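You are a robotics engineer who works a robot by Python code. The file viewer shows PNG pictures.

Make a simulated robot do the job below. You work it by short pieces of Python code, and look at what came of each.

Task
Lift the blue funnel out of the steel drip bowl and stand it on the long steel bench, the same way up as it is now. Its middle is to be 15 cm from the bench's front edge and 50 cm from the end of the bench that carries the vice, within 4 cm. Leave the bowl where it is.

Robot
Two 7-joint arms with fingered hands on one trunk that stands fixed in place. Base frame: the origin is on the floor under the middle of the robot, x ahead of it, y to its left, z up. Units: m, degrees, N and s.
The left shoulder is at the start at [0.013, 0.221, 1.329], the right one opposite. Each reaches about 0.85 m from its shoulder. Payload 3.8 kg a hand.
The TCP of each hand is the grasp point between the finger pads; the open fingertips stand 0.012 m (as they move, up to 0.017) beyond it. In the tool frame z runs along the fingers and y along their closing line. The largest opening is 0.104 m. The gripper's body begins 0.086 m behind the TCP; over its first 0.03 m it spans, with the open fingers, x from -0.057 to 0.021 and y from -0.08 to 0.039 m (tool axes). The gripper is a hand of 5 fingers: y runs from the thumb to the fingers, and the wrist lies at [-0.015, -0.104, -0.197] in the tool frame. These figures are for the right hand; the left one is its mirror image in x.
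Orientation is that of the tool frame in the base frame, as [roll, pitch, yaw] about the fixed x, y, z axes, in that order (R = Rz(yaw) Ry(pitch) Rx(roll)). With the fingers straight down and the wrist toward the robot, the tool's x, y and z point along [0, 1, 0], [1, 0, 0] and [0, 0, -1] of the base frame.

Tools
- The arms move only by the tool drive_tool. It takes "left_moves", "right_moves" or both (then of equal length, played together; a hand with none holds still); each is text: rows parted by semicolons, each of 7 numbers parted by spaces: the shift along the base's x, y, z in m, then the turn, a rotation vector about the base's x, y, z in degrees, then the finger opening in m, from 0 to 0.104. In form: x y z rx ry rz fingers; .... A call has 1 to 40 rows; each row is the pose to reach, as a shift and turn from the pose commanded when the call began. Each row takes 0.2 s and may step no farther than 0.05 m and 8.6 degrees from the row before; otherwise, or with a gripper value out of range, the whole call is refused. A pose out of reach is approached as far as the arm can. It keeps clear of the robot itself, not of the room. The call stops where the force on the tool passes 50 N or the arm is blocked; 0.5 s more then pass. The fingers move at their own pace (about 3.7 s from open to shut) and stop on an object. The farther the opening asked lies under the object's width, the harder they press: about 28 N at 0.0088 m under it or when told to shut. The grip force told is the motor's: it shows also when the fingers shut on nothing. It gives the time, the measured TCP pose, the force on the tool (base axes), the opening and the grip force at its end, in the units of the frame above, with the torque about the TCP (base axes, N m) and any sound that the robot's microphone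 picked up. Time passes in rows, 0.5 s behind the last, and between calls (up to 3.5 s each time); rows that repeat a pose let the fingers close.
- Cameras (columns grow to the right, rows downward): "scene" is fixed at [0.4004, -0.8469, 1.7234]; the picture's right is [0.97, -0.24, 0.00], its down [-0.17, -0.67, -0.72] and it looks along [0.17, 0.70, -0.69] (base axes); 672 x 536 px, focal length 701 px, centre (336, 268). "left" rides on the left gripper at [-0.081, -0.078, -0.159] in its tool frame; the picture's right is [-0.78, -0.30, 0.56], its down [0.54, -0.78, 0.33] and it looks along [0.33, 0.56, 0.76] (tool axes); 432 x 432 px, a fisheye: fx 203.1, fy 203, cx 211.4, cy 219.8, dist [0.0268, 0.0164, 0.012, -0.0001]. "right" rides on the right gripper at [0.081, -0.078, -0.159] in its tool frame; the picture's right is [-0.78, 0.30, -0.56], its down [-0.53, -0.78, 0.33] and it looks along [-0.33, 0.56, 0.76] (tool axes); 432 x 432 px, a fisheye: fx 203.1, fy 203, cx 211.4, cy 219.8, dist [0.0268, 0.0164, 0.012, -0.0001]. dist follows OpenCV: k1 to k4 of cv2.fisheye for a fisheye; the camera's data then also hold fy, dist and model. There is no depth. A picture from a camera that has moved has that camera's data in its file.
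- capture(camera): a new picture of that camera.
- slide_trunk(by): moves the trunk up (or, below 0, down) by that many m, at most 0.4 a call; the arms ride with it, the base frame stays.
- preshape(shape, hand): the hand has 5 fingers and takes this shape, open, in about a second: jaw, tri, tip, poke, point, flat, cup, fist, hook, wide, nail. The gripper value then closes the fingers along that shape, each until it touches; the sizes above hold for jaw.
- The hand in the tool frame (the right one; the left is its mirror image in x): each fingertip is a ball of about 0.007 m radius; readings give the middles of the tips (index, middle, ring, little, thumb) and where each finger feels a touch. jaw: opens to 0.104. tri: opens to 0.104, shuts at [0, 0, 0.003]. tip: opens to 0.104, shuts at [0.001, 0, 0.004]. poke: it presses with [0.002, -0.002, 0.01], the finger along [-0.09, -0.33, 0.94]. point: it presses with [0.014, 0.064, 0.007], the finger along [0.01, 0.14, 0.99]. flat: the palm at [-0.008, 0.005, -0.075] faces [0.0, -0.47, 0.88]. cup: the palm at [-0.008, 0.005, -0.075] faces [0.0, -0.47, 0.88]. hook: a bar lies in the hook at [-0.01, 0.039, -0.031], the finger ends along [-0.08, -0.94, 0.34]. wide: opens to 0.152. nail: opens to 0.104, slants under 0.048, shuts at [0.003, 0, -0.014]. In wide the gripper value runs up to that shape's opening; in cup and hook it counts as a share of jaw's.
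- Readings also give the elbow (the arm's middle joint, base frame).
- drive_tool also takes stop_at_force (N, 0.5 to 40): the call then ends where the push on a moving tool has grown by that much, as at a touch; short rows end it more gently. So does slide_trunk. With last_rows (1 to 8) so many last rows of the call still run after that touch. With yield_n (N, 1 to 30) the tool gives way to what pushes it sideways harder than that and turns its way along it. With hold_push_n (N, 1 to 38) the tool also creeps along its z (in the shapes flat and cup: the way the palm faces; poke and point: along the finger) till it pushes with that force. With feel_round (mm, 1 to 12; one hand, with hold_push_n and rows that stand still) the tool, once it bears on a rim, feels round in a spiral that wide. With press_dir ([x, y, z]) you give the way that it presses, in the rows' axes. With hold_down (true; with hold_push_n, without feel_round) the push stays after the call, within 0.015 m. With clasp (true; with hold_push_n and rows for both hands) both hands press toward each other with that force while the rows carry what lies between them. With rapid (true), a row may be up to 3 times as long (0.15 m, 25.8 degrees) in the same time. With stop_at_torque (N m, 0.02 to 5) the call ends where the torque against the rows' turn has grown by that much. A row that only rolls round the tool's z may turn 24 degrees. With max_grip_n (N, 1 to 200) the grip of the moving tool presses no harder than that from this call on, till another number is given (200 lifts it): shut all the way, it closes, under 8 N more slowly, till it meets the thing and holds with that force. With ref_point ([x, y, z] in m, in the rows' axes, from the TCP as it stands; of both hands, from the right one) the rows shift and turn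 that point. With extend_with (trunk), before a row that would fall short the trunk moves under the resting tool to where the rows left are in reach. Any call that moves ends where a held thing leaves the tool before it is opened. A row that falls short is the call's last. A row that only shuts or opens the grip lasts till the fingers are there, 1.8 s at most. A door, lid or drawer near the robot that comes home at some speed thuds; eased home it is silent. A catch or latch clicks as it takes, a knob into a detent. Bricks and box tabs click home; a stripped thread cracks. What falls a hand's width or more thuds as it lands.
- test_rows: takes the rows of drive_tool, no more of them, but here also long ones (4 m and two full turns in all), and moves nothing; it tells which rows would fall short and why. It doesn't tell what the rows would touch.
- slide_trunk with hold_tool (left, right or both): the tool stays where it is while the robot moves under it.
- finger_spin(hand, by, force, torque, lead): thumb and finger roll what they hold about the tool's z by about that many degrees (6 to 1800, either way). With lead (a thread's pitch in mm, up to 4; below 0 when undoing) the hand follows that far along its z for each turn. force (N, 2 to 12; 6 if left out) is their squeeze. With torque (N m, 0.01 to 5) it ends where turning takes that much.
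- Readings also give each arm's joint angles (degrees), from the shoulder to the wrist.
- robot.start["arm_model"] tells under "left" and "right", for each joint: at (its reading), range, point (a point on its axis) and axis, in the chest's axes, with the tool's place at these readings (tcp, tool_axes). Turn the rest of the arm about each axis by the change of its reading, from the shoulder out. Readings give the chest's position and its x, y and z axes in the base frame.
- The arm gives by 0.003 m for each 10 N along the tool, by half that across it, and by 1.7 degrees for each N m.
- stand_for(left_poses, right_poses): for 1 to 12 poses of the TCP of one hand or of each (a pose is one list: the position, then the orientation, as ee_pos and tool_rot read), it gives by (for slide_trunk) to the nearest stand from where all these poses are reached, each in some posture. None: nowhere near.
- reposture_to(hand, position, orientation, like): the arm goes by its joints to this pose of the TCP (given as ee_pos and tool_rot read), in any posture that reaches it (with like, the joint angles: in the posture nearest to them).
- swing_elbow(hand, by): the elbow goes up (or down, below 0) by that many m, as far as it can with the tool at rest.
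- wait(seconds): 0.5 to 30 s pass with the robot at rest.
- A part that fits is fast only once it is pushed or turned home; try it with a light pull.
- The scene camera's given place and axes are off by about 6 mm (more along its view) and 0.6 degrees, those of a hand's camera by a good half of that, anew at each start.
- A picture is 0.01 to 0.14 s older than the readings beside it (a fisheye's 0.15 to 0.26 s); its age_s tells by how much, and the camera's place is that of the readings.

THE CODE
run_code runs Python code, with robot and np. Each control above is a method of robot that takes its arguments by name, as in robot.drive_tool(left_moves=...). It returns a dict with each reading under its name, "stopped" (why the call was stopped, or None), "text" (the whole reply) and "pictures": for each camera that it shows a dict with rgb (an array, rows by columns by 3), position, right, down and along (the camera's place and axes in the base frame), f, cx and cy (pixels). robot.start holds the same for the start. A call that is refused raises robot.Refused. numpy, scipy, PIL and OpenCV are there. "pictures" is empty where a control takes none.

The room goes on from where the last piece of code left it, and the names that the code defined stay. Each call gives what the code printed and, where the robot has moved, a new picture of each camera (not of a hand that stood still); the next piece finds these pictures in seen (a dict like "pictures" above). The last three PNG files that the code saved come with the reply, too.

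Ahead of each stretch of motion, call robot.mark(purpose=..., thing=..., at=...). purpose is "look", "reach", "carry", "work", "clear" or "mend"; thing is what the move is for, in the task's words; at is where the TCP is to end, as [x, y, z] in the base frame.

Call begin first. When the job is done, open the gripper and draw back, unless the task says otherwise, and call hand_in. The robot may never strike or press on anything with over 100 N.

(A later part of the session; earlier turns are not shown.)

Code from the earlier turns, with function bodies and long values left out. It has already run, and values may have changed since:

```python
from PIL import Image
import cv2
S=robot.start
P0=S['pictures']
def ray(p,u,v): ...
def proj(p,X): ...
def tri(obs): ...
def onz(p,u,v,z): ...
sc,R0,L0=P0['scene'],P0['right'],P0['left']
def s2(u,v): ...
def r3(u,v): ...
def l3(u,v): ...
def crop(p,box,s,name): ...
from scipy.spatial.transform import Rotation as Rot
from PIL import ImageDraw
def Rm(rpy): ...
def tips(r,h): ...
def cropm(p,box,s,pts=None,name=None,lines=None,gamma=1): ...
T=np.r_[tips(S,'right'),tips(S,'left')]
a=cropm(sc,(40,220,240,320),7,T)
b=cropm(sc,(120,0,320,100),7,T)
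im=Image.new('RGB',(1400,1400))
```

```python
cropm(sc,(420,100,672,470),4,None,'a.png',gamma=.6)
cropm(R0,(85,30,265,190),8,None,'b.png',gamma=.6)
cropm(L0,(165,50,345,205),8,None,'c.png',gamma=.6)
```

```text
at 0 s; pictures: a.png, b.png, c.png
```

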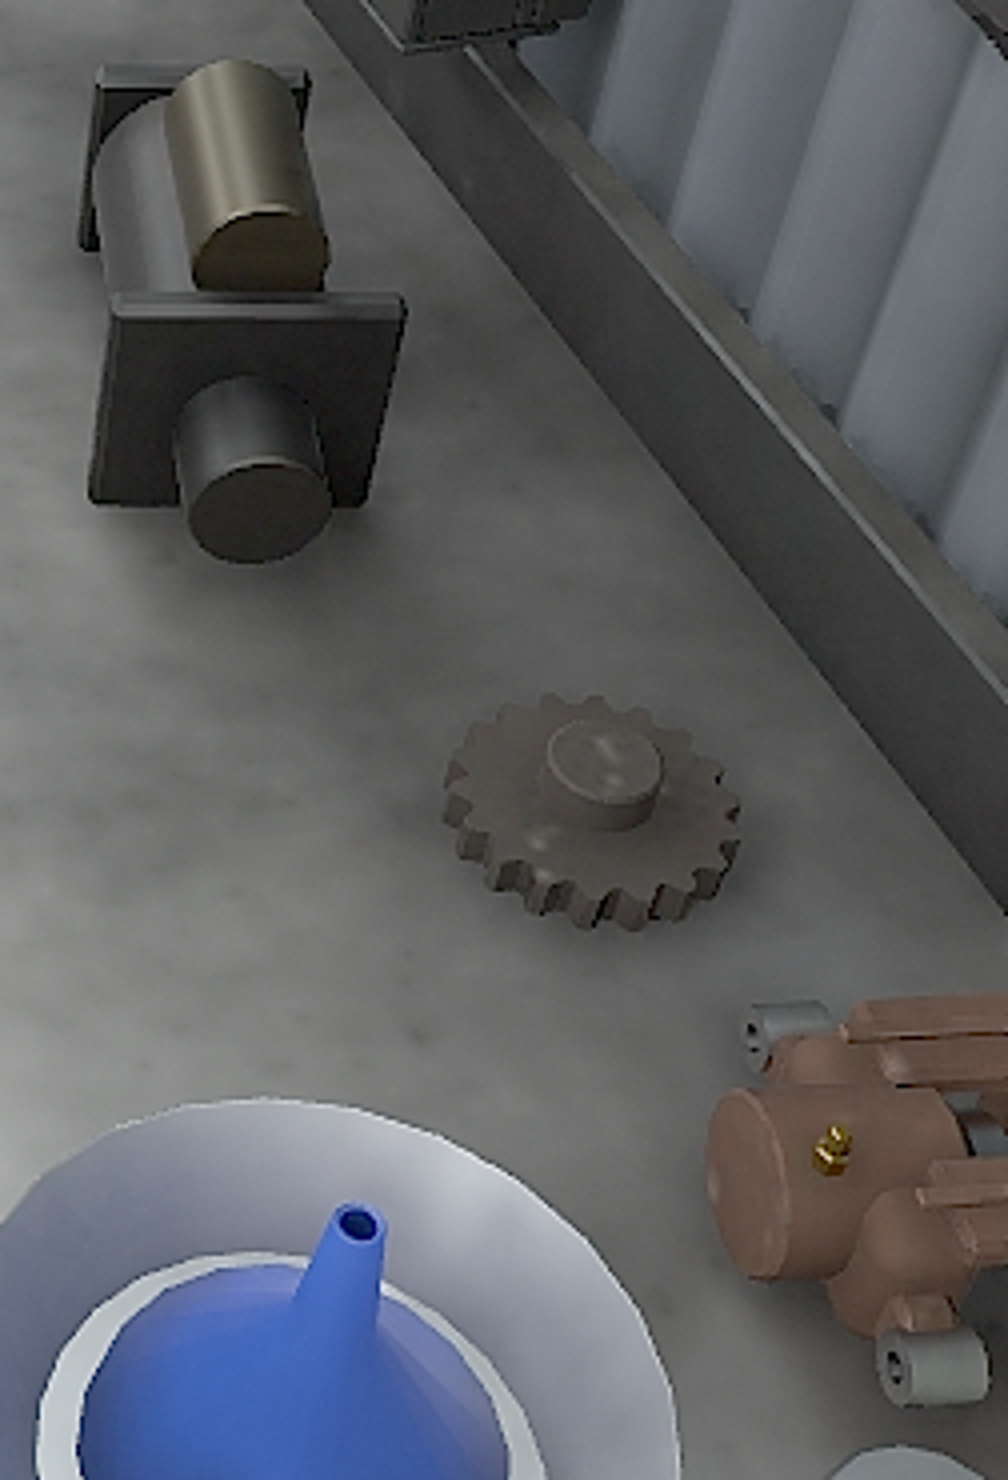

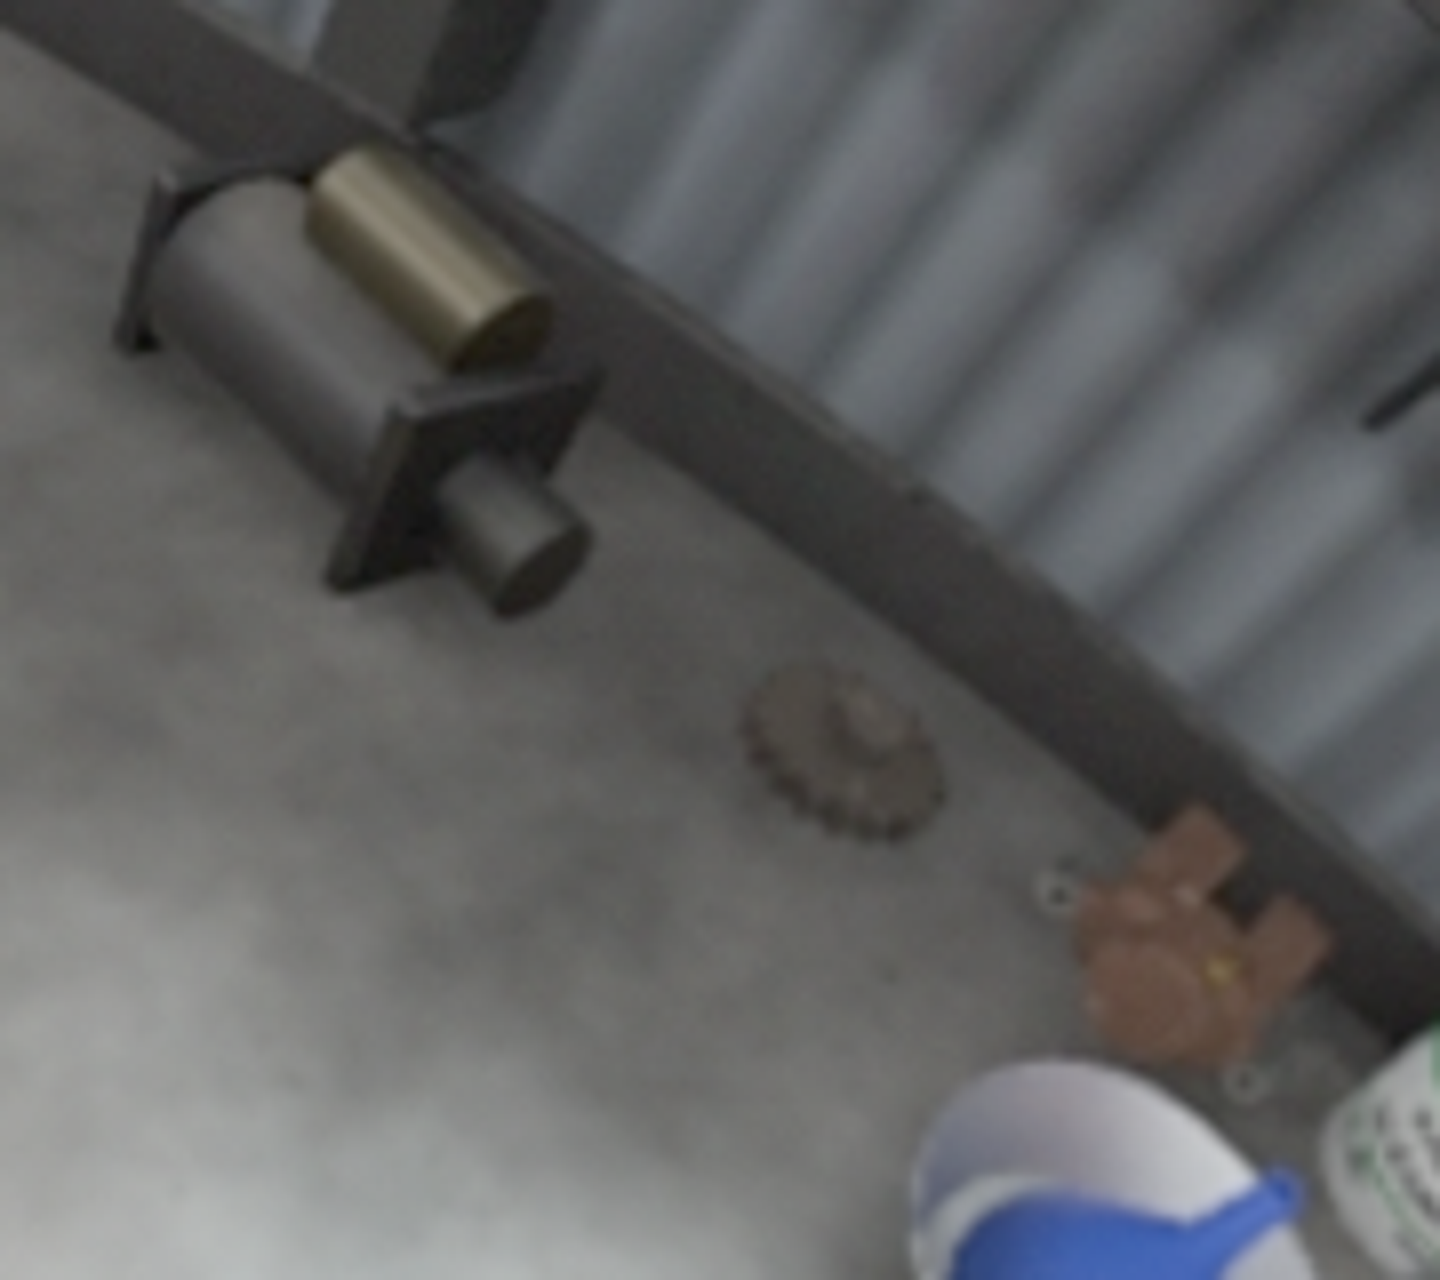

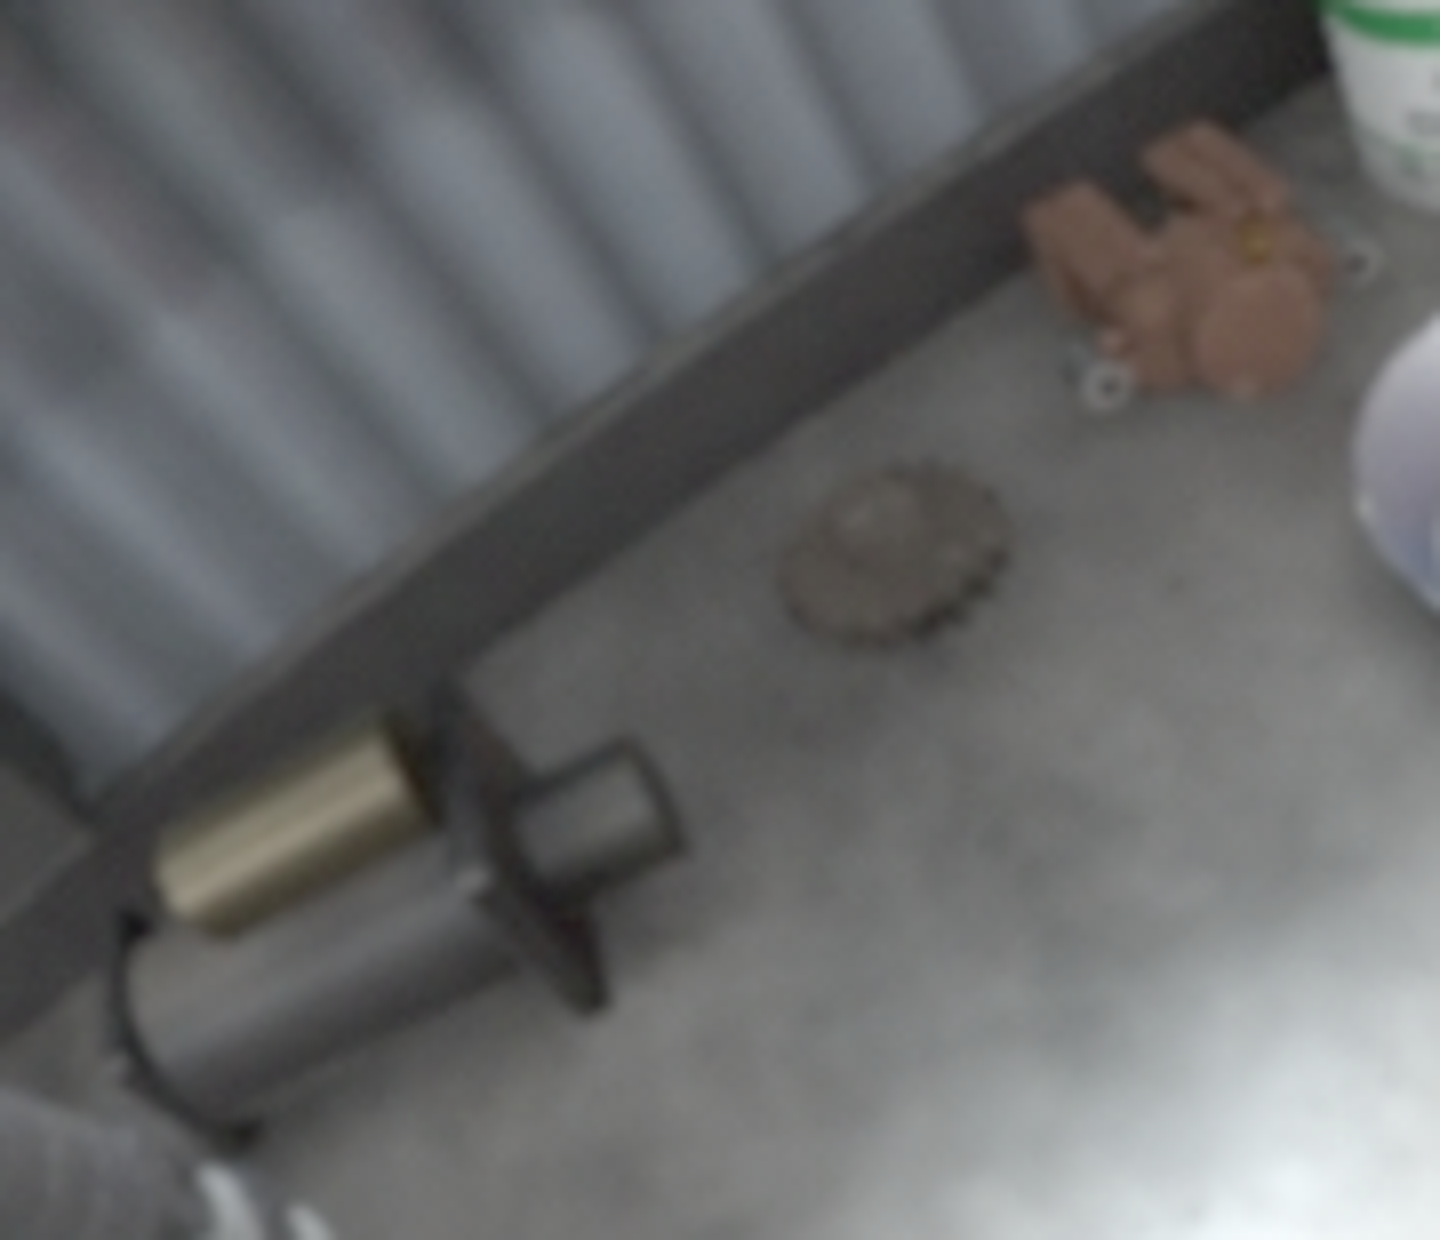

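```python
from scipy.optimize import least_squares
from scipy.ndimage import map_coordinates
def cc(o,s): return lambda x,y:(o[0]+x/s-.5,o[1]+y/s-.5)
a4=cc((420,100),4); b8=cc((85,30),8); c8=cc((165,50),8); d8=cc((300,10),8)
S2=cc((0,0),2); F3=cc((0,0),3)
pics={'s':sc,'r':R0,'l':L0}; camof={'s':0,'r':1,'l':2}
feat={
'spout':{'s':a4(359,1223),'r':b8(1285,1190),'l':d8(568,570)},
'nipple':{'s':a4(833,1152),'r':b8(1220,970),'l':c8(1256,240)},
'bush1':{'s':a4(752,1038),'r':b8(1059,892),'l':c8(1106,386)},
'bush2':{'s':a4(895,1368),'r':b8(1243,1081),'l':c8(1356,262)},
'stain':{'s':a4(418,1033),'r':b8(886,970),'l':c8(1176,580)},
'hub':{'s':a4(604,760),'r':b8(878,718),'l':c8(878,515)},
'nose':{'s':a4(259,512),'r':b8(545,572),'l':c8(660,795)},
'pt':{'s':a4(116,305),'r':b8(402,412),'l':c8(474,880)},
'pb':{'s':a4(92,500),'r':b8(345,588),'l':c8(605,1005)},
'rt':{'s':a4(100,73),'r':b8(166,182),'l':c8(118,1065)},
'estop':{'s':S2(220,895),'l':F3(937,1076)},
'foot':{'r':F3(311,944),'l':F3(1179,866)},
}
e7=cc((40,220),7); f7=cc((120,0),7); g8=cc((160,180),8); h8=cc((130,180),8)
known=[('s',T[4],e7(248,549)),('s',T[3],e7(1190,520)),('s',T[9],f7(252,510)),('s',T[5],f7(932,440)),
('r',T[0],g8(465,265)),('r',T[1],g8(555,325)),('r',T[2],g8(660,370)),('r',T[4],g8(200,1100)),
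('l',T[5],h8(568,222)),('l',T[6],h8(465,290)),('l',T[7],h8(362,335)),('l',T[9],h8(825,1095))]
def ridge(p,pts,w=4):
    g=p['rgb'].astype(float).mean(2); out=[]
    pts=np.array(pts)
    for i,q in enumerate(pts):
        t=pts[min(i+1,len(pts)-1)]-pts[max(i-1,0)]; t/=np.linalg.norm(t); n=np.array([-t[1],t[0]])
        ss=np.linspace(-w,w,81); pr=np.mean([map_coordinates(g,[(q+k*t)[1]+ss*n[1],(q+k*t)[0]+ss*n[0]],order=1) for k in range(-3,4)],0)
        ww=np.clip(pr-(pr.max()*.5+.5*max(pr[0],pr[-1])),0,None)
        out.append(q+n*(ww@ss)/max(ww.sum(),1e-9))
    return np.array(out)
edge={'s':ridge(sc,[S2(*q) for q in [(368,90),(388,200),(407,300),(426,400),(473,640),(494,750),(513,850)]],5),
'r':ridge(R0,[F3(*q) for q in [(30,455),(100,510),(200,585),(280,640),(520,790),(600,835)]]),
'l':ridge(L0,[F3(*q) for q in [(350,1053),(450,1027),(550,993),(760,913),(850,868),(950,815),(1200,652),(1270,598)]])}
print(edge)
def adj(p,x):
    B=np.c_[p['right'],p['down'],p['along']]; u,_,vt=np.linalg.svd(B); B=u@vt
    q=dict(p); q['position']=p['position']+B@x[:3]; B2=B@Rot.from_rotvec(x[3:]).as_matrix()
    q['right'],q['down'],q['along']=B2.T; return q
sig=np.array([[.005,.005,.009]+[np.radians(.5)]*3,[.003]*3+[np.radians(.3)]*3,[.003]*3+[np.radians(.3)]*3])
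def BA():
    names=list(feat)
    X0=np.array([tri([(pics[k],*uv) for k,uv in feat[n].items()])[0] for n in names])
    def res(x,verbose=False):
        C=x[:18].reshape(3,6); X=x[21:].reshape(-1,3); Q={k:adj(p,C[camof[k]]) for k,p in pics.items()}
        r=list((C/sig).ravel())
        for n,Xi in zip(names,X):
            for k,uv in feat[n].items():
                e=proj(Q[k],Xi)[0]-uv; r+=list(e/.6)
                if verbose: print(n,k,e.round(1),end='; ')
            if verbose: print(Xi.round(4))
        for k,Xi,uv in known:
            e=proj(Q[k],Xi)[0]-uv; r+=list(e/1.2)
            if verbose: print('known',k,e.round(1))
        ex,sl,ez=x[18:21]
        for k,E in edge.items():
            for uv in E:
                o,d=ray(Q[k],*uv); n=np.cross([sl,1,0],np.array([ex,0,ez])-o); n/=np.linalg.norm(n)
                r.append(n@d*Q[k]['f']/.8)
        return np.array(r)
    s=least_squares(res,np.r_[np.zeros(18),.42,0,.99,X0.ravel()],loss='soft_l1',f_scale=2,x_scale=.01)
    res(s.x,True); C=s.x[:18].reshape(3,6); print(C[:,:3].round(4),np.degrees(C[:,3:]).round(2),'edge',s.x[18:21].round(4),s.cost)
    return C,{k:adj(p,C[camof[k]]) for k,p in pics.items()},dict(zip(names,s.x[21:].reshape(-1,3)))
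C,Q,FX=BA()
```

```text
{'s': array([[183.516552  ,  44.49699055],
       [194.20791034,  99.36853094],
       [203.85828847, 149.33692519],
       [213.51102324, 199.30374255],
       [236.5539093 , 319.39238334],
       [246.96938108, 374.41059408],
       [256.86676293, 424.33531504]]), 'r': array([[  9.85664941, 150.71274923],
       [ 33.4552809 , 168.68668395],
       [ 67.01374173, 193.32712683],
       [ 93.57093824, 211.68195006],
       [173.51578114, 261.71341899],
       [199.90416561, 277.1148167 ]]), 'l': array([[116.31222411, 351.05983632],
       [149.47756437, 341.75854789],
       [183.03074703, 331.03682673],
       [252.6238686 , 303.33061798],
       [282.71197379, 288.59804441],
       [315.84279777, 270.64187911],
       [399.23433346, 216.44156701],
       [422.87937712, 198.89301972]])}
spout s [-0.1  0.1]; spout r [0.1 0. ]; spout l [-0.2 -0.1]; [ 0.6693 -0.478   1.1076]
nipple s [ 0. -0.]; nipple r [0.2 0. ]; nipple l [0.  0.2]; [ 0.8393 -0.4527  1.0474]
bush1 s [ 0.1 -0.1]; bush1 r [-0.   0.3]; bush1 l [0.  0.1]; [ 0.8647 -0.3831  1.0066]
bush2 s [ 0.  -0.1]; bush2 r [0.1 0.1]; bush2 l [0.  0.2]; [ 0.8442 -0.5009  1.0059]
stain s [ 0.1 -0.2]; stain r [0.4 0.4]; stain l [0.1 0.5]; [ 0.7733 -0.3412  0.986 ]
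hub s [-0.1  0.3]; hub r [-0.2 -0.2]; hub l [-0.4 -0.6]; [ 0.8678 -0.2706  1.019 ]
nose s [-0.1  0.1]; nose r [-0.1  0.1]; nose l [-0.2 -0.2]; [ 0.7978 -0.1305  1.0281]
pt s [0.  0.2]; pt r [ 0.  -0.9]; pt l [0.2 0.2]; [ 0.7605 -0.0635  1.0812]
pb s [ 0.3 -0.6]; pb r [-0.6  0.8]; pb l [ 0.6 -0.1]; [ 0.7595 -0.0687  0.9914]
rt s [-0.1  0.5]; rt r [ 0.  -0.6]; rt l [-0.4 -0.2]; [0.8132 0.0954 1.0746]
estop s [-0.  0.]; estop l [-0.  -0.1]; [0.0908 0.1355 0.2744]
foot r [ 0.3 -0.2]; foot l [0.  0.3]; [ 0.2058 -0.4345  0.0976]
known s [0.7 0.8]
known s [-0.5 -0.6]
known s [-1. -1.]
known s [0.1 0.5]
known r [-0.1 -1.4]
known r [-0.1 -0.4]
known r [-0.5  0.9]
known r [0.6 0.1]
known l [-0.3  0. ]
known l [ 1.  -0.3]
known l [1.1 0.4]
known l [-0.8  0.1]
[[-0.0044  0.001   0.0098]
 [ 0.0029 -0.0016 -0.0034]
 [ 0.0028  0.0016  0.0032]] [[-0.79 -0.12  0.12]
 [ 0.42  0.14 -0.15]
 [-0.41 -0.05  0.14]] edge [0.4167 0.0019 0.9827] 17.46742341801629
at 0 s; pictures: none, as the robot has not moved
```

```python
s_,r_,l_=Q['s'],Q['r'],Q['l']
ZB=0.985
a5=cc((390,350),5)
for q in [(548,394),(600,412),(640,428),(672,445)]: print('end',onz(l_,*d8(*q),ZB))
print('back', [onz(s_,*a4(*q),ZB) for q in [(310,10),(600,385),(1000,905)]], onz(l_,*d8(245,398),ZB))
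def fitcirc(obs,x0):
    def res(x): return [np.linalg.norm((lambda o,d:o+d*(x[2]-o[2])/d[2])(*ray(p,*uv))[:2]-x[:2])-x[3] for p,uv in obs]
    s=least_squares(res,x0); return s.x.round(4),np.abs(s.fun).max().round(4)
print('bowl rim',fitcirc([(s_,a5(*q)) for q in [(97,470),(140,295),(295,158),(480,122),(690,168),(880,298),(985,490),(985,690),(620,916),(480,900)]]+[(l_,d8(*q)) for q in [(275,780),(340,655),(480,588),(700,592),(830,680),(876,800),(800,935),(600,995),(400,955)]],[.67,-.48,1.04,.1]))
print('funnel rim',fitcirc([(s_,a5(*q)) for q in [(247,560),(295,410),(420,335),(700,420),(787,570),(760,735),(630,820),(540,830),(380,780)]]+[(l_,d8(*q)) for q in [(398,860),(430,930),(738,870),(700,945)]],[.67,-.48,.99,.06]))
print('bowl floor',fitcirc([(s_,a5(*q)) for q in [(197,560),(255,395),(400,318),(740,430),(835,620),(770,805),(560,888),(400,850)]]+[(l_,d8(*q)) for q in [(360,860),(380,800),(778,880),(755,810)]],[.67,-.48,.99,.06]))
def t2(*o): return tri([(p,*uv) for p,uv in o])
print('bar tip',t2((s_,S2(766,332)),(r_,F3(1082,378))))
print('bar bend',t2((s_,S2(645,400)),(r_,F3(1060,468))))
print('sleeve top',t2((s_,S2(618,522)),(r_,F3(945,548))))
print('sleeve bottom',t2((s_,S2(565,780)),(r_,F3(705,705))))
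# funnel profile from scene
ax=np.array([.669,-.478])
for z in [1.108,1.09,1.08,1.07,1.06]:
    c=np.r_[ax,z]; uv=proj(s_,c)[0]; print(z,(uv-(390,350)+.5)*5, (c-s_['position'])@s_['along']/701.2/5, (proj(l_,c)[0]-(300,10)+.5)*8)
def ortho(p,z,xr=(.3,1.1),yr=(-1.0,.1),s=1100):
    xs=np.arange(xr[1],xr[0],-1/s); ys=np.arange(yr[1],yr[0],-1/s); Y,X=np.meshgrid(ys,xs)
    uv=proj(p,np.c_[X.ravel(),Y.ravel(),np.full(X.size,z)]).reshape(*X.shape,2).astype(np.float32)
    a=cv2.remap((255*(p['rgb']/255.)**.7).astype(np.uint8),uv[...,0],uv[...,1],cv2.INTER_CUBIC)
    im=Image.fromarray(a); d=ImageDraw.Draw(im)
    for x in np.arange(np.ceil(xr[0]*10)/10,xr[1],.1):
        for y in np.arange(np.ceil(yr[0]*10)/10,yr[1],.1):
            u,v=(yr[1]-y)*s,(xr[1]-x)*s; d.line((u-4,v,u+4,v),fill='yellow'); d.line((u,v-4,u,v+4),fill='yellow'); d.text((u+3,v+3),'%.1f,%.1f'%(x,y),fill='yellow')
    return im
ortho(l_,ZB).save('a.png'); ortho(r_,ZB).save('b.png'); ortho(s_,ZB).save('c.png')
```

```text
end [ 0.8751 -0.6941  0.985 ]
end [ 0.8478 -0.6965  0.985 ]
end [ 0.8266 -0.6973  0.985 ]
end [ 0.8081 -0.6957  0.985 ]
back [array([0.991 , 0.2555, 0.985 ]), array([ 0.9909, -0.0458,  0.985 ]), array([ 0.9901, -0.338 ,  0.985 ])] [ 0.9886 -0.6132  0.985 ]
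bowl rim (array([ 0.6697, -0.4787,  1.0295,  0.0995]), np.float64(0.0042))
funnel rim (array([ 0.67  , -0.4785,  0.9929,  0.0622]), np.float64(0.0031))
bowl floor (array([ 0.6697, -0.4782,  0.9867,  0.0729]), np.float64(0.0009))
bar tip (array([ 0.5287, -0.4475,  1.4174]), [0.0026, 0.0026])
bar bend (array([ 0.4826, -0.4501,  1.3938]), [0.0002, 0.0002])
sleeve top (array([ 0.4707, -0.4493,  1.3339]), [0.0005, 0.0005])
sleeve bottom (array([ 0.4412, -0.4502,  1.1758]), [0.001, 0.001])
1.108 [597.33406297 278.11128218] 0.0002061111537316801 [567.12023514 568.51708978]
1.09 [582.74602726 327.5492537 ] 0.00020971052176960793 [567.80120029 617.50873553]
1.08 [574.85589861 354.28842293] 0.0002117101706795678 [567.99867394 643.77025454]
1.07 [567.11342332 380.52720382] 0.0002137098195895277 [568.07680729 669.37425678]
1.06 [559.51449511 406.27951233] 0.0002157094684994876 [568.04293822 694.34005636]
at 0 s; pictures: a.png, b.png, c.png
```

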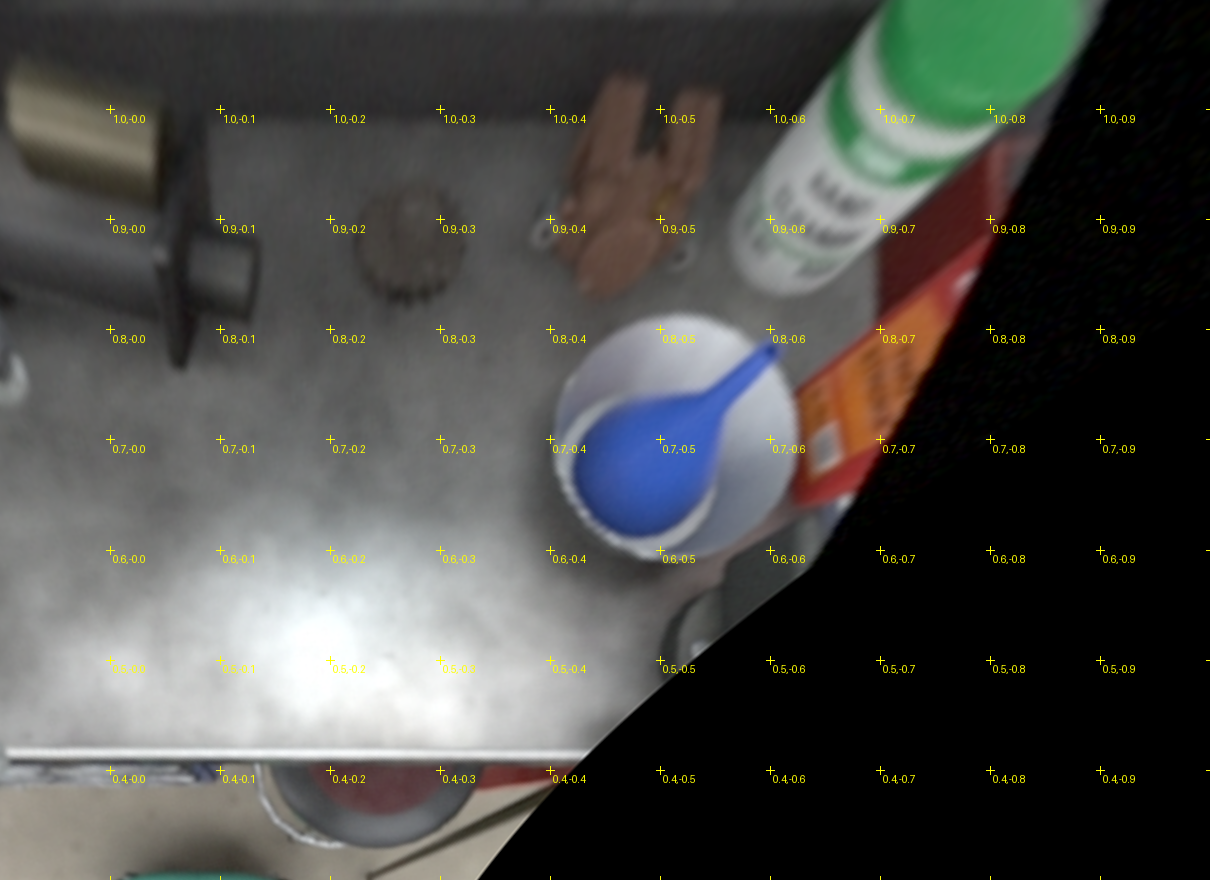

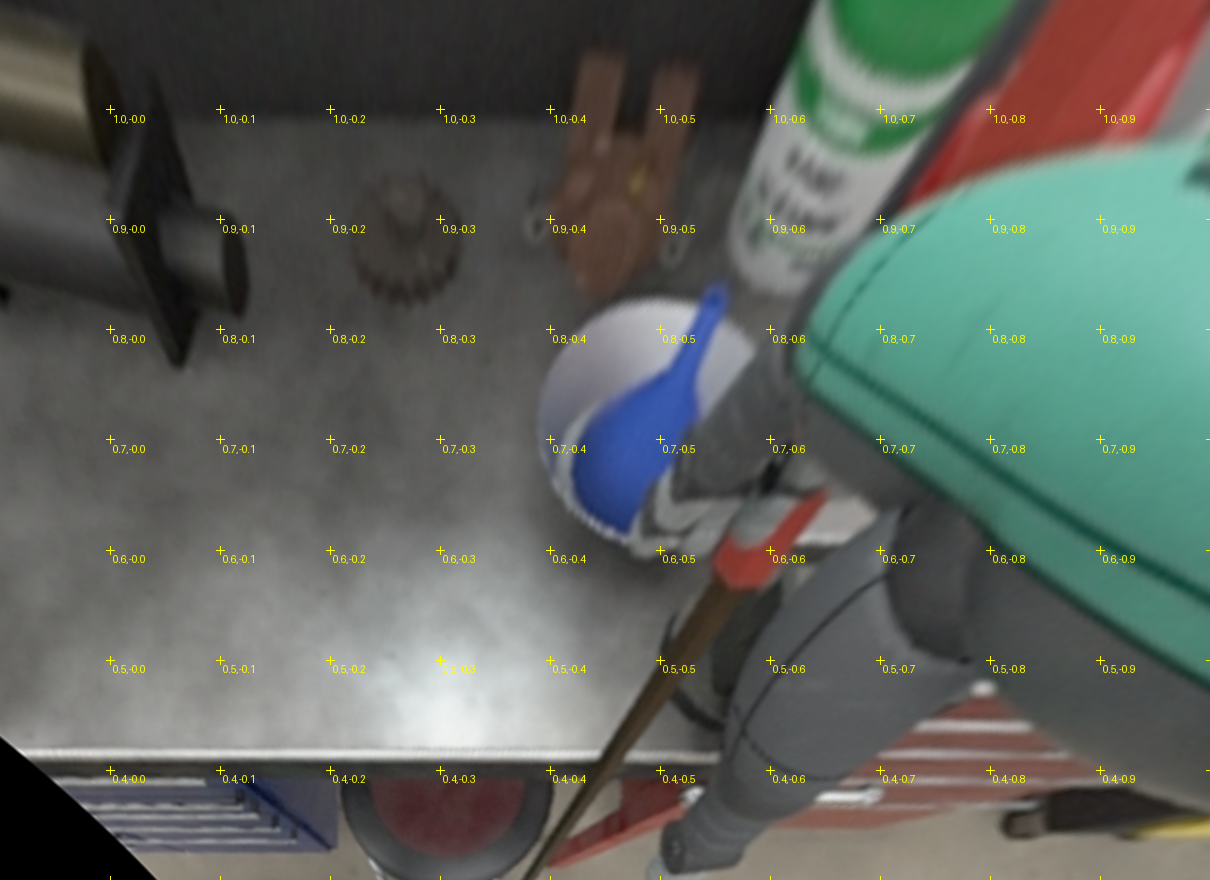

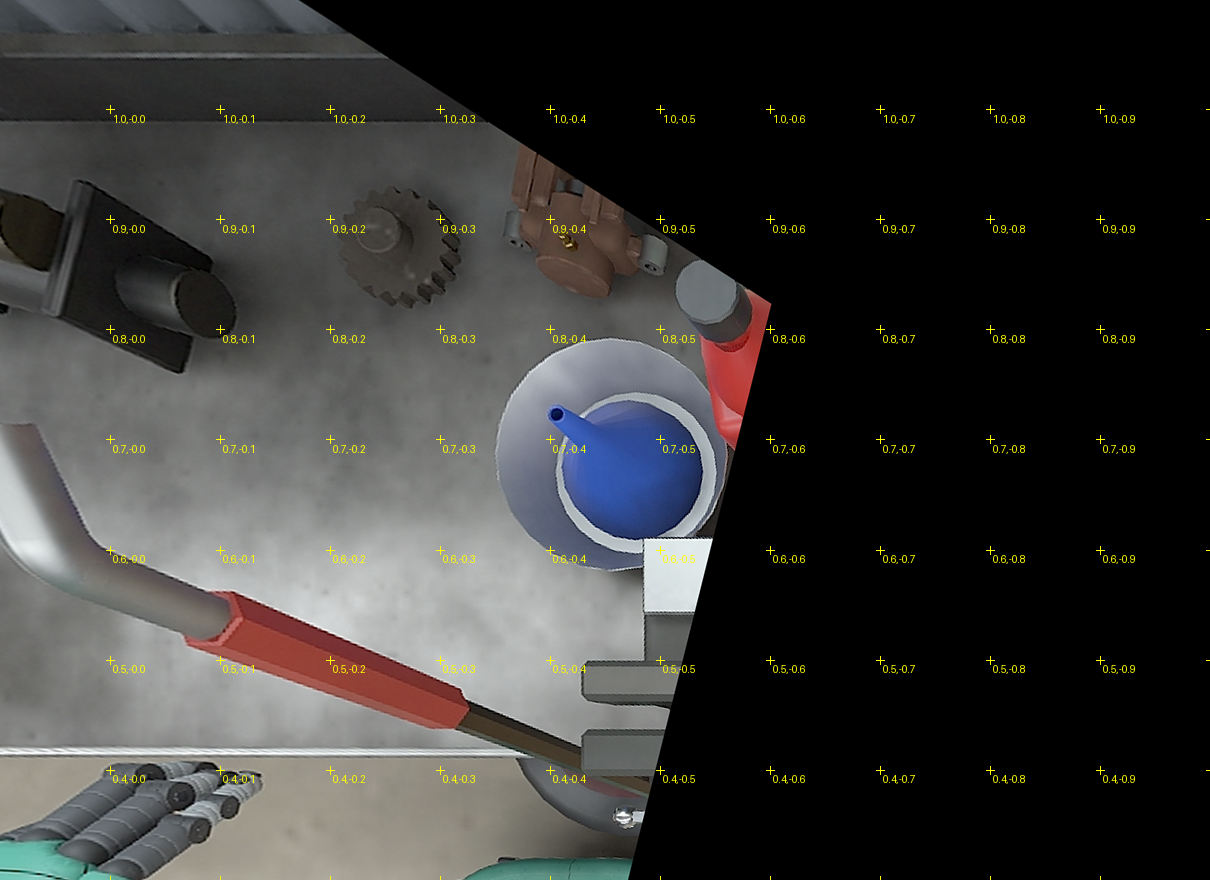

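```python
AM=S['arm_model']
def fk(q,h='right',r=S):
    m=AM[h]; Cp=np.array(r['chest position']); Ca=np.array(r['chest axes']).T
    R=np.eye(3); t=np.zeros(3); pts=[]; axs=[]
    for i in range(7):
        p=np.array(m['point'][i]); a=np.array(m['axis'][i]); a/=np.linalg.norm(a)
        pts.append(R@p+t); axs.append(R@a)
        Ri=Rot.from_rotvec(a*np.radians(q[i]-m['at'][i])).as_matrix()
        t=t+R@(p-Ri@p); R=R@Ri
    return Cp+Ca@(R@m['tcp']+t), Ca@R@np.array(m['tool_axes']).T, Cp+np.array(pts)@Ca.T, np.array(axs)@Ca.T
q0=np.array(S['right_joint angles']); print(fk(q0)[:3])
for e in [2,10,20,30,40,50,60]:
    q=q0.copy(); q[3]=e; p=fk(q)[2]; print(e,np.linalg.norm(p[5]-p[1]).round(3))
def Rg(yaw,th):
    # start orientation, tilted about closing line by th (+: wrist to the index side), then yawed
    return Rot.from_euler('z',yaw,degrees=True).as_matrix()@Rot.from_euler('x',-th,degrees=True).as_matrix()@Rm([180,0,90])
def rows(poses,p0,Rc):
    return '; '.join(' '.join('%.4f'%v for v in np.r_[np.array(p)-p0,Rot.from_matrix(R@Rc.T).as_rotvec(degrees=True),g]) for p,R,g in poses)
p0=np.array(S['right_ee_pos']); Rs=Rm(S['right_tool_rot'])
G=np.array([.6697,-.4785,1.085])
for yaw,th in [(0,45),(-15,40),(-20,30),(-45,0),(-100,-30),(-110,-30)]:
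    R=Rg(yaw,th); w=G+R@[-.015,-.104,-.197]
    r=robot.test_rows(right_moves=rows([([.5,-.3,1.22],Rg(yaw/2,th/2),.08),(G+[0,0,.06],R,.06),(G,R,.06)],p0,Rs))
    print(yaw,th,w.round(3),np.linalg.norm(w-[.013,-.221,1.329]).round(3),{k:v for k,v in r.items() if k!='pictures'})
for yaw in [-60,-90,-120]:
    print(yaw,robot.stand_for(right_poses=[list(G)+list(Rot.from_matrix(Rg(yaw,0)).as_euler('xyz',degrees=True))])['text'])
```

```text
(array([ 0.33062033, -0.37173858,  1.26371637]), array([[ 2.10293328e-03,  1.00008616e+00, -1.56512591e-03],
       [ 9.99997917e-01, -2.10074754e-03, -2.80143207e-04],
       [-2.80377839e-04, -1.56446236e-03, -1.00008833e+00]]), array([[ 0.01194221, -0.15201595,  1.32909079],
       [ 0.01191457, -0.22111595,  1.32908388],
       [-0.02299984, -0.29957655,  1.34595251],
       [-0.07898244, -0.49171172,  1.39734967],
       [ 0.02494754, -0.47527696,  1.42609267],
       [ 0.22646515, -0.38649547,  1.46114719],
       [ 0.25950419, -0.38659156,  1.41719359]]))
2 0.621
10 0.623
20 0.621
30 0.614
40 0.603
50 0.587
60 0.567
0 45 [ 0.566 -0.35   1.235] 0.575 {'stopped': None, 'text': 'every row is in reach\nright fingertips at the last pose, as now bent (base frame): [[0.726, -0.475, 1.079], [0.727, -0.488, 1.09], [0.727, -0.497, 1.105], [0.725, -0.495, 1.129], [0.609, -0.479, 1.084]]', 'every row is in reach': '', 'right fingertips at the last pose, as now bent (base frame)': [[0.726, -0.475, 1.079], [0.727, -0.488, 1.09], [0.727, -0.497, 1.105], [0.725, -0.495, 1.129], [0.609, -0.479, 1.084]]}
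-15 40 [ 0.599 -0.34   1.246] 0.604 {'stopped': None, 'text': 'every row is in reach\nright fingertips at the last pose, as now bent (base frame): [[0.725, -0.49, 1.079], [0.722, -0.503, 1.089], [0.719, -0.514, 1.103], [0.718, -0.512, 1.127], [0.611, -0.463, 1.083]]', 'every row is in reach': '', 'right fingertips at the last pose, as now bent (base frame)': [[0.725, -0.49, 1.079], [0.722, -0.503, 1.089], [0.719, -0.514, 1.103], [0.718, -0.512, 1.127], [0.611, -0.463, 1.083]]}
-20 30 [ 0.601 -0.363  1.263] 0.609 {'stopped': None, 'text': 'every row is in reach\nright fingertips at the last pose, as now bent (base frame): [[0.724, -0.494, 1.08], [0.719, -0.509, 1.087], [0.715, -0.52, 1.099], [0.712, -0.523, 1.123], [0.612, -0.458, 1.083]]', 'every row is in reach': '', 'right fingertips at the last pose, as now bent (base frame)': [[0.724, -0.494, 1.08], [0.719, -0.509, 1.087], [0.715, -0.52, 1.099], [0.712, -0.523, 1.123], [0.612, -0.458, 1.083]]}
-45 0 [ 0.586 -0.416  1.282] 0.607 {'stopped': None, 'text': 'every row is in reach\nright fingertips at the last pose, as now bent (base frame): [[0.713, -0.514, 1.082], [0.702, -0.527, 1.081], [0.69, -0.539, 1.085], [0.678, -0.548, 1.104], [0.626, -0.436, 1.083]]', 'every row is in reach': '', 'right fingertips at the last pose, as now bent (base frame)': [[0.713, -0.514, 1.082], [0.702, -0.527, 1.081], [0.69, -0.539, 1.085], [0.678, -0.548, 1.104], [0.626, -0.436, 1.083]]}
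-100 -30 [ 0.578 -0.357  1.248] 0.587 {'stopped': None, 'text': 'every row is in reach\nright fingertips at the last pose, as now bent (base frame): [[0.664, -0.536, 1.085], [0.65, -0.534, 1.076], [0.634, -0.531, 1.071], [0.612, -0.525, 1.08], [0.679, -0.42, 1.083]]', 'every row is in reach': '', 'right fingertips at the last pose, as now bent (base frame)': [[0.664, -0.536, 1.085], [0.65, -0.534, 1.076], [0.634, -0.531, 1.071], [0.612, -0.525, 1.08], [0.679, -0.42, 1.083]]}
-110 -30 [ 0.601 -0.343  1.248] 0.605 {'stopped': None, 'text': 'every row is in reach\nright fingertips at the last pose, as now bent (base frame): [[0.654, -0.534, 1.085], [0.641, -0.53, 1.076], [0.625, -0.525, 1.071], [0.605, -0.515, 1.08], [0.689, -0.422, 1.083]]', 'every row is in reach': '', 'right fingertips at the last pose, as now bent (base frame)': [[0.654, -0.534, 1.085], [0.641, -0.53, 1.076], [0.625, -0.525, 1.071], [0.605, -0.515, 1.08], [0.689, -0.422, 1.083]]}
-60 by: None
-90 by: None
-120 by: None
at 0 s; pictures: scene
```

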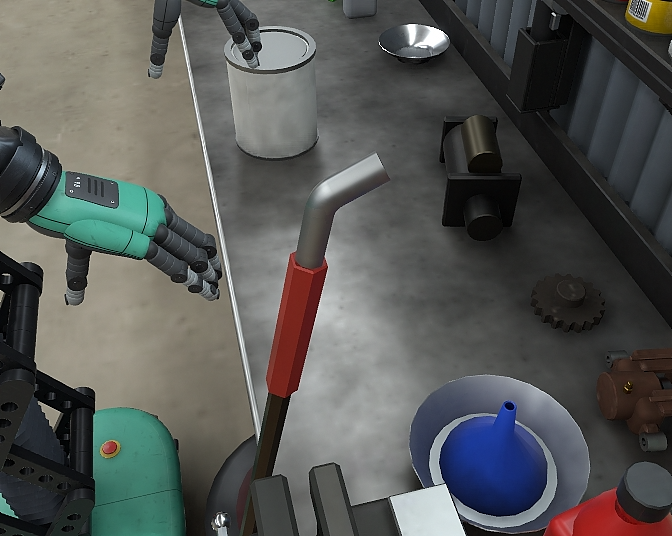

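```python
lim=np.array(AM['right']['range'])
def ikstep(q,p,R,it=6,W=None):
    q=q.copy()
    for _ in range(it):
        t,Rc,pts,axs=fk(q)
        e=np.r_[p-t,Rot.from_matrix(R@Rc.T).as_rotvec()]
        J=np.r_[np.cross(axs,t-pts).T,axs.T]
        q+=np.degrees(J.T@np.linalg.solve(J@J.T+1e-5*np.eye(6),e))
    return q
def seg(a,b,n): return np.linspace(a,b,n)
BAR=np.r_[seg([.206,-.44,.1],[.441,-.45,1.176],80),seg([.441,-.45,1.176],[.4826,-.45,1.394],25),seg([.4826,-.45,1.394],[.53,-.449,1.418],8)]
def body(q):
    t,R,pts,axs=fk(q); B={}
    B['upper']=(seg(pts[1],pts[3],10),.06)
    B['fore']=(np.r_[seg(pts[3],pts[4],6),seg(pts[4],pts[5],15)],.05)
    B['flange']=(seg(pts[5],pts[5]+axs[6]*.1,6),.042)
    H=np.array([[x,y,z] for x in (-.043,-.017,.009) for y,z in [(-.03,-.115),(0,-.1),(.025,-.08),(.05,-.04),(.05,0)]]+[[0,-.045,z] for z in (-.09,-.06,-.03,0)])
    B['hand']=(t+H@R.T,.017)
    B['cam']=(t+np.array([[.081,-.078,-.159],[.09,-.095,-.18]])@R.T,.025)
    return B
from scipy.spatial.distance import cdist
def clr(q): return {k:round(float(cdist(P,BAR).min()-r-.016),3) for k,(P,r) in body(q).items()}
from scipy.interpolate import CubicSpline,PchipInterpolator
def path(keys,n):
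    K=np.array(keys,float); d=np.r_[0,np.cumsum(np.hypot(np.linalg.norm(np.diff(K[:,:3],axis=0),axis=1),np.linalg.norm(np.diff(K[:,3:5],axis=0),axis=1)*.003))]
    return PchipInterpolator(d,K)(np.linspace(0,d[-1],n+1)[1:])
def swivel(q,p,R,n,step=3):
    out=[]; prev=None
    for i in range(abs(n)):
        t,Rc,pts,axs=fk(q); J=np.r_[np.cross(axs,t-pts).T,axs.T]; v=np.linalg.svd(J)[2][-1]
        if prev is None:
            if (fk(q+v*.1)[2][3][2]-pts[3][2])*n<0: v=-v
        elif v@prev<0: v=-v
        prev=v; q=ikstep(q+v*step,p,R,3); out.append(q)
    return out
print(clr(q0))
for yaw,th in [(0,45),(-10,45),(-10,55),(-15,35),(-100,-30),(-110,-30),(-105,-40),(-105,-22)]:
    Pth=path([[*p0,0,0],[.40,-.29,1.23,yaw*.3,th*.3],[.58,-.31,1.19,yaw*.7,th*.7],[.66,-.45,1.14,yaw,th],[*G,yaw,th]],40)
    q=q0.copy(); m=1
    for k in Pth: q=ikstep(q,k[:3],Rg(*k[3:5])); m=min(m,min(clr(q).values()))
    print(yaw,th,q.round(0),fk(q)[2][3].round(3),clr(q),m)
    for qq in swivel(q,G,Rg(yaw,th),-45)[14::15]: print('     ',qq.round(0),fk(qq)[2][3].round(3),clr(qq)['fore'])
```

```text
{'upper': 0.426, 'fore': 0.206, 'flange': 0.142, 'hand': 0.051, 'cam': 0.24}
0 45 [ 67.  40. -62.  56.  19. -61.   9.] [ 0.238 -0.389  1.247] {'upper': 0.145, 'fore': 0.01, 'flange': 0.092, 'hand': 0.156, 'cam': 0.169} 0.01
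      [ 55.  30. -29.  56.  -2. -63.  -5.] [ 0.238 -0.353  1.197] 0.026
      [ 51.  14.   2.  56. -24. -60. -21.] [ 0.248 -0.291  1.169] 0.053
      [ 56.  -3.  32.  56. -47. -51. -36.] [ 0.266 -0.224  1.182] 0.074
-10 45 [ 71.  33. -65.  45.  16. -66.  16.] [ 0.261 -0.357  1.255] {'upper': 0.137, 'fore': 0.028, 'flange': 0.12, 'hand': 0.166, 'cam': 0.198} 0.028
      [ 61.  25. -32.  45.  -8. -67.   4.] [ 0.261 -0.329  1.216] 0.044
      [ 57.  12.  -0.  45. -34. -63.  -8.] [ 0.266 -0.282  1.196] 0.07
      [ 61.  -1.  31.  45. -61. -54. -18.] [ 0.278 -0.231  1.205] 0.092
-10 55 [ 72.  30. -71.  42.   9. -68.  18.] [ 0.268 -0.342  1.252] {'upper': 0.138, 'fore': 0.046, 'flange': 0.141, 'hand': 0.167, 'cam': 0.209} 0.046
      [ 61.  23. -37.  42. -16. -67.   7.] [ 0.264 -0.318  1.215] 0.061
      [ 57.  11.  -5.  42. -42. -62.  -4.] [ 0.266 -0.276  1.193] 0.087
      [ 59.  -1.  25.  42. -70. -53. -12.] [ 0.274 -0.229  1.198] 0.11
-15 35 [ 73.  32. -61.  40.  22. -66.  17.] [ 0.266 -0.353  1.264] {'upper': 0.136, 'fore': 0.019, 'flange': 0.109, 'hand': 0.166, 'cam': 0.199} 0.019
      [ 64.  24. -28.  40.  -4. -68.   6.] [ 0.268 -0.326  1.231] 0.035
      [ 62.  12.   4.  40. -30. -65.  -5.] [ 0.275 -0.284  1.216] 0.058
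      [ 66.   1.  35.  40. -58. -57. -14.] [ 0.287 -0.242  1.228] 0.077
-100 -30 [ 65.  35. -50.  50.  14. -81. 119.] [ 0.249 -0.368  1.238] {'upper': 0.14, 'fore': 0.013, 'flange': 0.094, 'hand': 0.109, 'cam': 0.166} 0.013
      [ 57.  23. -18.  50. -12. -81. 107.] [ 0.253 -0.329  1.201] 0.033
      [ 56.   9.  11.  50. -40. -75.  95.] [ 0.265 -0.274  1.189] 0.058
      [ 62.  -4.  41.  50. -68. -65.  87.] [ 0.28  -0.221  1.21 ] 0.075
-110 -30 [ 70.  28. -52.  37.  11. -84. 125.] [ 0.271 -0.336  1.253] {'upper': 0.138, 'fore': 0.034, 'flange': 0.116, 'hand': 0.116, 'cam': 0.177} 0.034
      [ 64.  19. -20.  37. -17. -83. 116.] [ 0.274 -0.307  1.228] 0.051
      [ 63.   8.  11.  37. -47. -78. 108.] [ 0.281 -0.269  1.221] 0.074
      [ 68.  -1.  41.  37. -77. -70. 103.] [ 0.29  -0.233  1.236] 0.09
-105 -40 [ 61.  37. -50.  57.   8. -81. 133.] [ 0.236 -0.378  1.223] {'upper': 0.146, 'fore': 0.019, 'flange': 0.093, 'hand': 0.107, 'cam': 0.155} 0.019
      [ 51.  24. -19.  57. -16. -80. 119.] [ 0.237 -0.333  1.178] 0.04
      [ 50.   8.  10.  57. -43. -72. 106.] [ 0.249 -0.268  1.162] 0.066
      [ 56.  -7.  39.  57. -69. -60.  97.] [ 0.267 -0.205  1.184] 0.082
-105 -22 [ 76.  23. -52.  25.  14. -81. 113.] [ 0.285 -0.314  1.277] {'upper': 0.143, 'fore': 0.037, 'flange': 0.118, 'hand': 0.121, 'cam': 0.19} 0.036
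      [ 72.  17. -20.  25. -16. -81. 106.] [ 0.287 -0.298  1.264] 0.049
      [ 71.  10.  12.  25. -46. -77. 101.] [ 0.292 -0.278  1.261] 0.064
      [ 74.   4.  43.  25. -77. -72.  98.] [ 0.297 -0.26   1.269] 0.076
at 0 s; pictures: none, as the robot has not moved
```

```python
def path(keys,n,ease=(1,1)):
    K=np.array(keys,float); d=np.r_[0,np.cumsum(np.hypot(np.linalg.norm(np.diff(K[:,:3],axis=0),axis=1),np.linalg.norm(np.diff(K[:,3:5],axis=0),axis=1)*.004))]
    w=np.ones(n)
    if ease[0]: w[:2]=[.4,.8]
    if ease[1]: w[-2:]=[.8,.4]
    return PchipInterpolator(d,K)(np.cumsum(w)/w.sum()*d[-1])
tl,Rl,pl,al=fk(np.array(S['left_joint angles']),'left')
LEFT=np.r_[seg(pl[3],pl[5],10),seg(pl[5],tl,8),tips(S,'left'),[L0['position']]]
keys=[[*p0,0,0,.1035],[.42,-.315,1.225,-10,-5,.09],[.585,-.315,1.18,-55,-17,.065],[.655,-.42,1.155,-97,-26,.06],[.664,-.477,1.135,-108,-28,.06]]
Pth=path(keys,26); q=q0.copy()
for k in Pth:
    q=ikstep(q,k[:3],Rg(*k[3:5])); B=body(q)
    print(k.round(3),fk(q)[2][5].round(3),clr(q),min(cdist(P,LEFT).min() for P,r in B.values()).round(3))
mk=lambda Pth:[(k[:3],Rg(*k[3:5]),k[5]) for k in Pth]
print(robot.test_rows(right_moves=rows(mk(Pth),p0,Rs))['text'])
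```

```text
[ 0.342 -0.365  1.26  -0.615 -0.436  0.102] [ 0.237 -0.381  1.457] {'upper': 0.423, 'fore': 0.197, 'flange': 0.134, 'hand': 0.044, 'cam': 0.234} 0.179
[ 0.358 -0.351  1.252 -2.041 -1.318  0.1  ] [ 0.253 -0.367  1.449] {'upper': 0.413, 'fore': 0.185, 'flange': 0.124, 'hand': 0.04, 'cam': 0.228} 0.158
[ 0.378 -0.334  1.242 -4.168 -2.439  0.097] [ 0.272 -0.35   1.439] {'upper': 0.394, 'fore': 0.172, 'flange': 0.115, 'hand': 0.042, 'cam': 0.222} 0.134
[ 0.397 -0.321  1.234 -6.639 -3.585  0.094] [ 0.29  -0.336  1.43 ] {'upper': 0.368, 'fore': 0.16, 'flange': 0.107, 'hand': 0.047, 'cam': 0.217} 0.116
[ 0.416 -0.315  1.226 -9.413 -4.761  0.091] [ 0.308 -0.329  1.422] {'upper': 0.342, 'fore': 0.148, 'flange': 0.098, 'hand': 0.048, 'cam': 0.209} 0.107
[  0.435  -0.315   1.22  -12.603  -5.976   0.088] [ 0.326 -0.327  1.415] {'upper': 0.319, 'fore': 0.134, 'flange': 0.087, 'hand': 0.047, 'cam': 0.198} 0.107
[  0.455  -0.315   1.214 -16.445  -7.238   0.084] [ 0.343 -0.324  1.408] {'upper': 0.297, 'fore': 0.122, 'flange': 0.078, 'hand': 0.044, 'cam': 0.189} 0.113
[  0.475  -0.315   1.209 -20.836  -8.534   0.081] [ 0.361 -0.319  1.401] {'upper': 0.275, 'fore': 0.112, 'flange': 0.071, 'hand': 0.044, 'cam': 0.182} 0.123
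[  0.494  -0.315   1.203 -25.662  -9.853   0.078] [ 0.379 -0.314  1.395] {'upper': 0.255, 'fore': 0.103, 'flange': 0.068, 'hand': 0.047, 'cam': 0.177} 0.138
[  0.513  -0.315   1.199 -30.812 -11.183   0.075] [ 0.397 -0.307  1.389] {'upper': 0.236, 'fore': 0.096, 'flange': 0.068, 'hand': 0.051, 'cam': 0.176} 0.155
[  0.532  -0.315   1.194 -36.17  -12.512   0.072] [ 0.414 -0.3    1.384] {'upper': 0.219, 'fore': 0.09, 'flange': 0.071, 'hand': 0.057, 'cam': 0.177} 0.174
[  0.549  -0.315   1.19  -41.626 -13.829   0.069] [ 0.43  -0.292  1.378] {'upper': 0.203, 'fore': 0.085, 'flange': 0.076, 'hand': 0.064, 'cam': 0.18} 0.19
[  0.565  -0.315   1.186 -47.065 -15.121   0.067] [ 0.445 -0.283  1.372] {'upper': 0.19, 'fore': 0.082, 'flange': 0.084, 'hand': 0.072, 'cam': 0.182} 0.191
[  0.579  -0.315   1.182 -52.375 -16.377   0.066] [ 0.459 -0.275  1.367] {'upper': 0.178, 'fore': 0.08, 'flange': 0.092, 'hand': 0.08, 'cam': 0.185} 0.195
[  0.591  -0.316   1.178 -57.521 -17.595   0.065] [ 0.472 -0.267  1.362] {'upper': 0.169, 'fore': 0.078, 'flange': 0.1, 'hand': 0.087, 'cam': 0.187} 0.201
[  0.602  -0.321   1.175 -62.877 -18.829   0.064] [ 0.485 -0.264  1.357] {'upper': 0.161, 'fore': 0.076, 'flange': 0.104, 'hand': 0.091, 'cam': 0.186} 0.211
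[ 6.1300e-01 -3.3100e-01  1.1720e+00 -6.8421e+01 -2.0070e+01  6.3000e-02] [ 0.498 -0.264  1.352] {'upper': 0.156, 'fore': 0.072, 'flange': 0.106, 'hand': 0.093, 'cam': 0.182} 0.218
[ 6.2300e-01 -3.4400e-01  1.1700e+00 -7.4043e+01 -2.1297e+01  6.2000e-02] [ 0.512 -0.267  1.348] {'upper': 0.151, 'fore': 0.068, 'flange': 0.105, 'hand': 0.093, 'cam': 0.176} 0.221
[ 6.3200e-01 -3.6000e-01  1.1670e+00 -7.9634e+01 -2.2489e+01  6.1000e-02] [ 0.525 -0.273  1.343] {'upper': 0.147, 'fore': 0.062, 'flange': 0.104, 'hand': 0.093, 'cam': 0.169} 0.228
[ 6.4000e-01 -3.7700e-01  1.1640e+00 -8.5085e+01 -2.3623e+01  6.1000e-02] [ 0.539 -0.281  1.339] {'upper': 0.144, 'fore': 0.057, 'flange': 0.103, 'hand': 0.092, 'cam': 0.162} 0.238
[ 6.4700e-01 -3.9500e-01  1.1610e+00 -9.0286e+01 -2.4680e+01  6.0000e-02] [ 0.552 -0.29   1.334] {'upper': 0.141, 'fore': 0.051, 'flange': 0.102, 'hand': 0.092, 'cam': 0.157} 0.249
[ 6.5300e-01 -4.1300e-01  1.1570e+00 -9.5130e+01 -2.5638e+01  6.0000e-02] [ 0.564 -0.3    1.328] {'upper': 0.139, 'fore': 0.046, 'flange': 0.102, 'hand': 0.093, 'cam': 0.153} 0.261
[ 6.5700e-01 -4.3000e-01  1.1520e+00 -9.9527e+01 -2.6480e+01  6.0000e-02] [ 0.575 -0.311  1.322] {'upper': 0.137, 'fore': 0.041, 'flange': 0.102, 'hand': 0.095, 'cam': 0.151} 0.272
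[ 6.61000e-01 -4.51000e-01  1.14500e+00 -1.03543e+02 -2.72200e+01
  6.00000e-02] [ 0.585 -0.325  1.313] {'upper': 0.136, 'fore': 0.035, 'flange': 0.102, 'hand': 0.097, 'cam': 0.15} 0.285
[ 6.63000e-01 -4.68000e-01  1.13800e+00 -1.06549e+02 -2.77520e+01
  6.00000e-02] [ 0.592 -0.338  1.306] {'upper': 0.136, 'fore': 0.029, 'flange': 0.102, 'hand': 0.1, 'cam': 0.149} 0.295
[ 6.640e-01 -4.770e-01  1.135e+00 -1.080e+02 -2.800e+01  6.000e-02] [ 0.596 -0.345  1.302] {'upper': 0.136, 'fore': 0.026, 'flange': 0.101, 'hand': 0.102, 'cam': 0.149} 0.295
every row is in reach
right fingertips at the last pose, as now bent (base frame): [[0.651, -0.533, 1.135], [0.637, -0.53, 1.126], [0.621, -0.524, 1.122], [0.6, -0.516, 1.132], [0.682, -0.42, 1.133]]
at 0 s; pictures: scene
```

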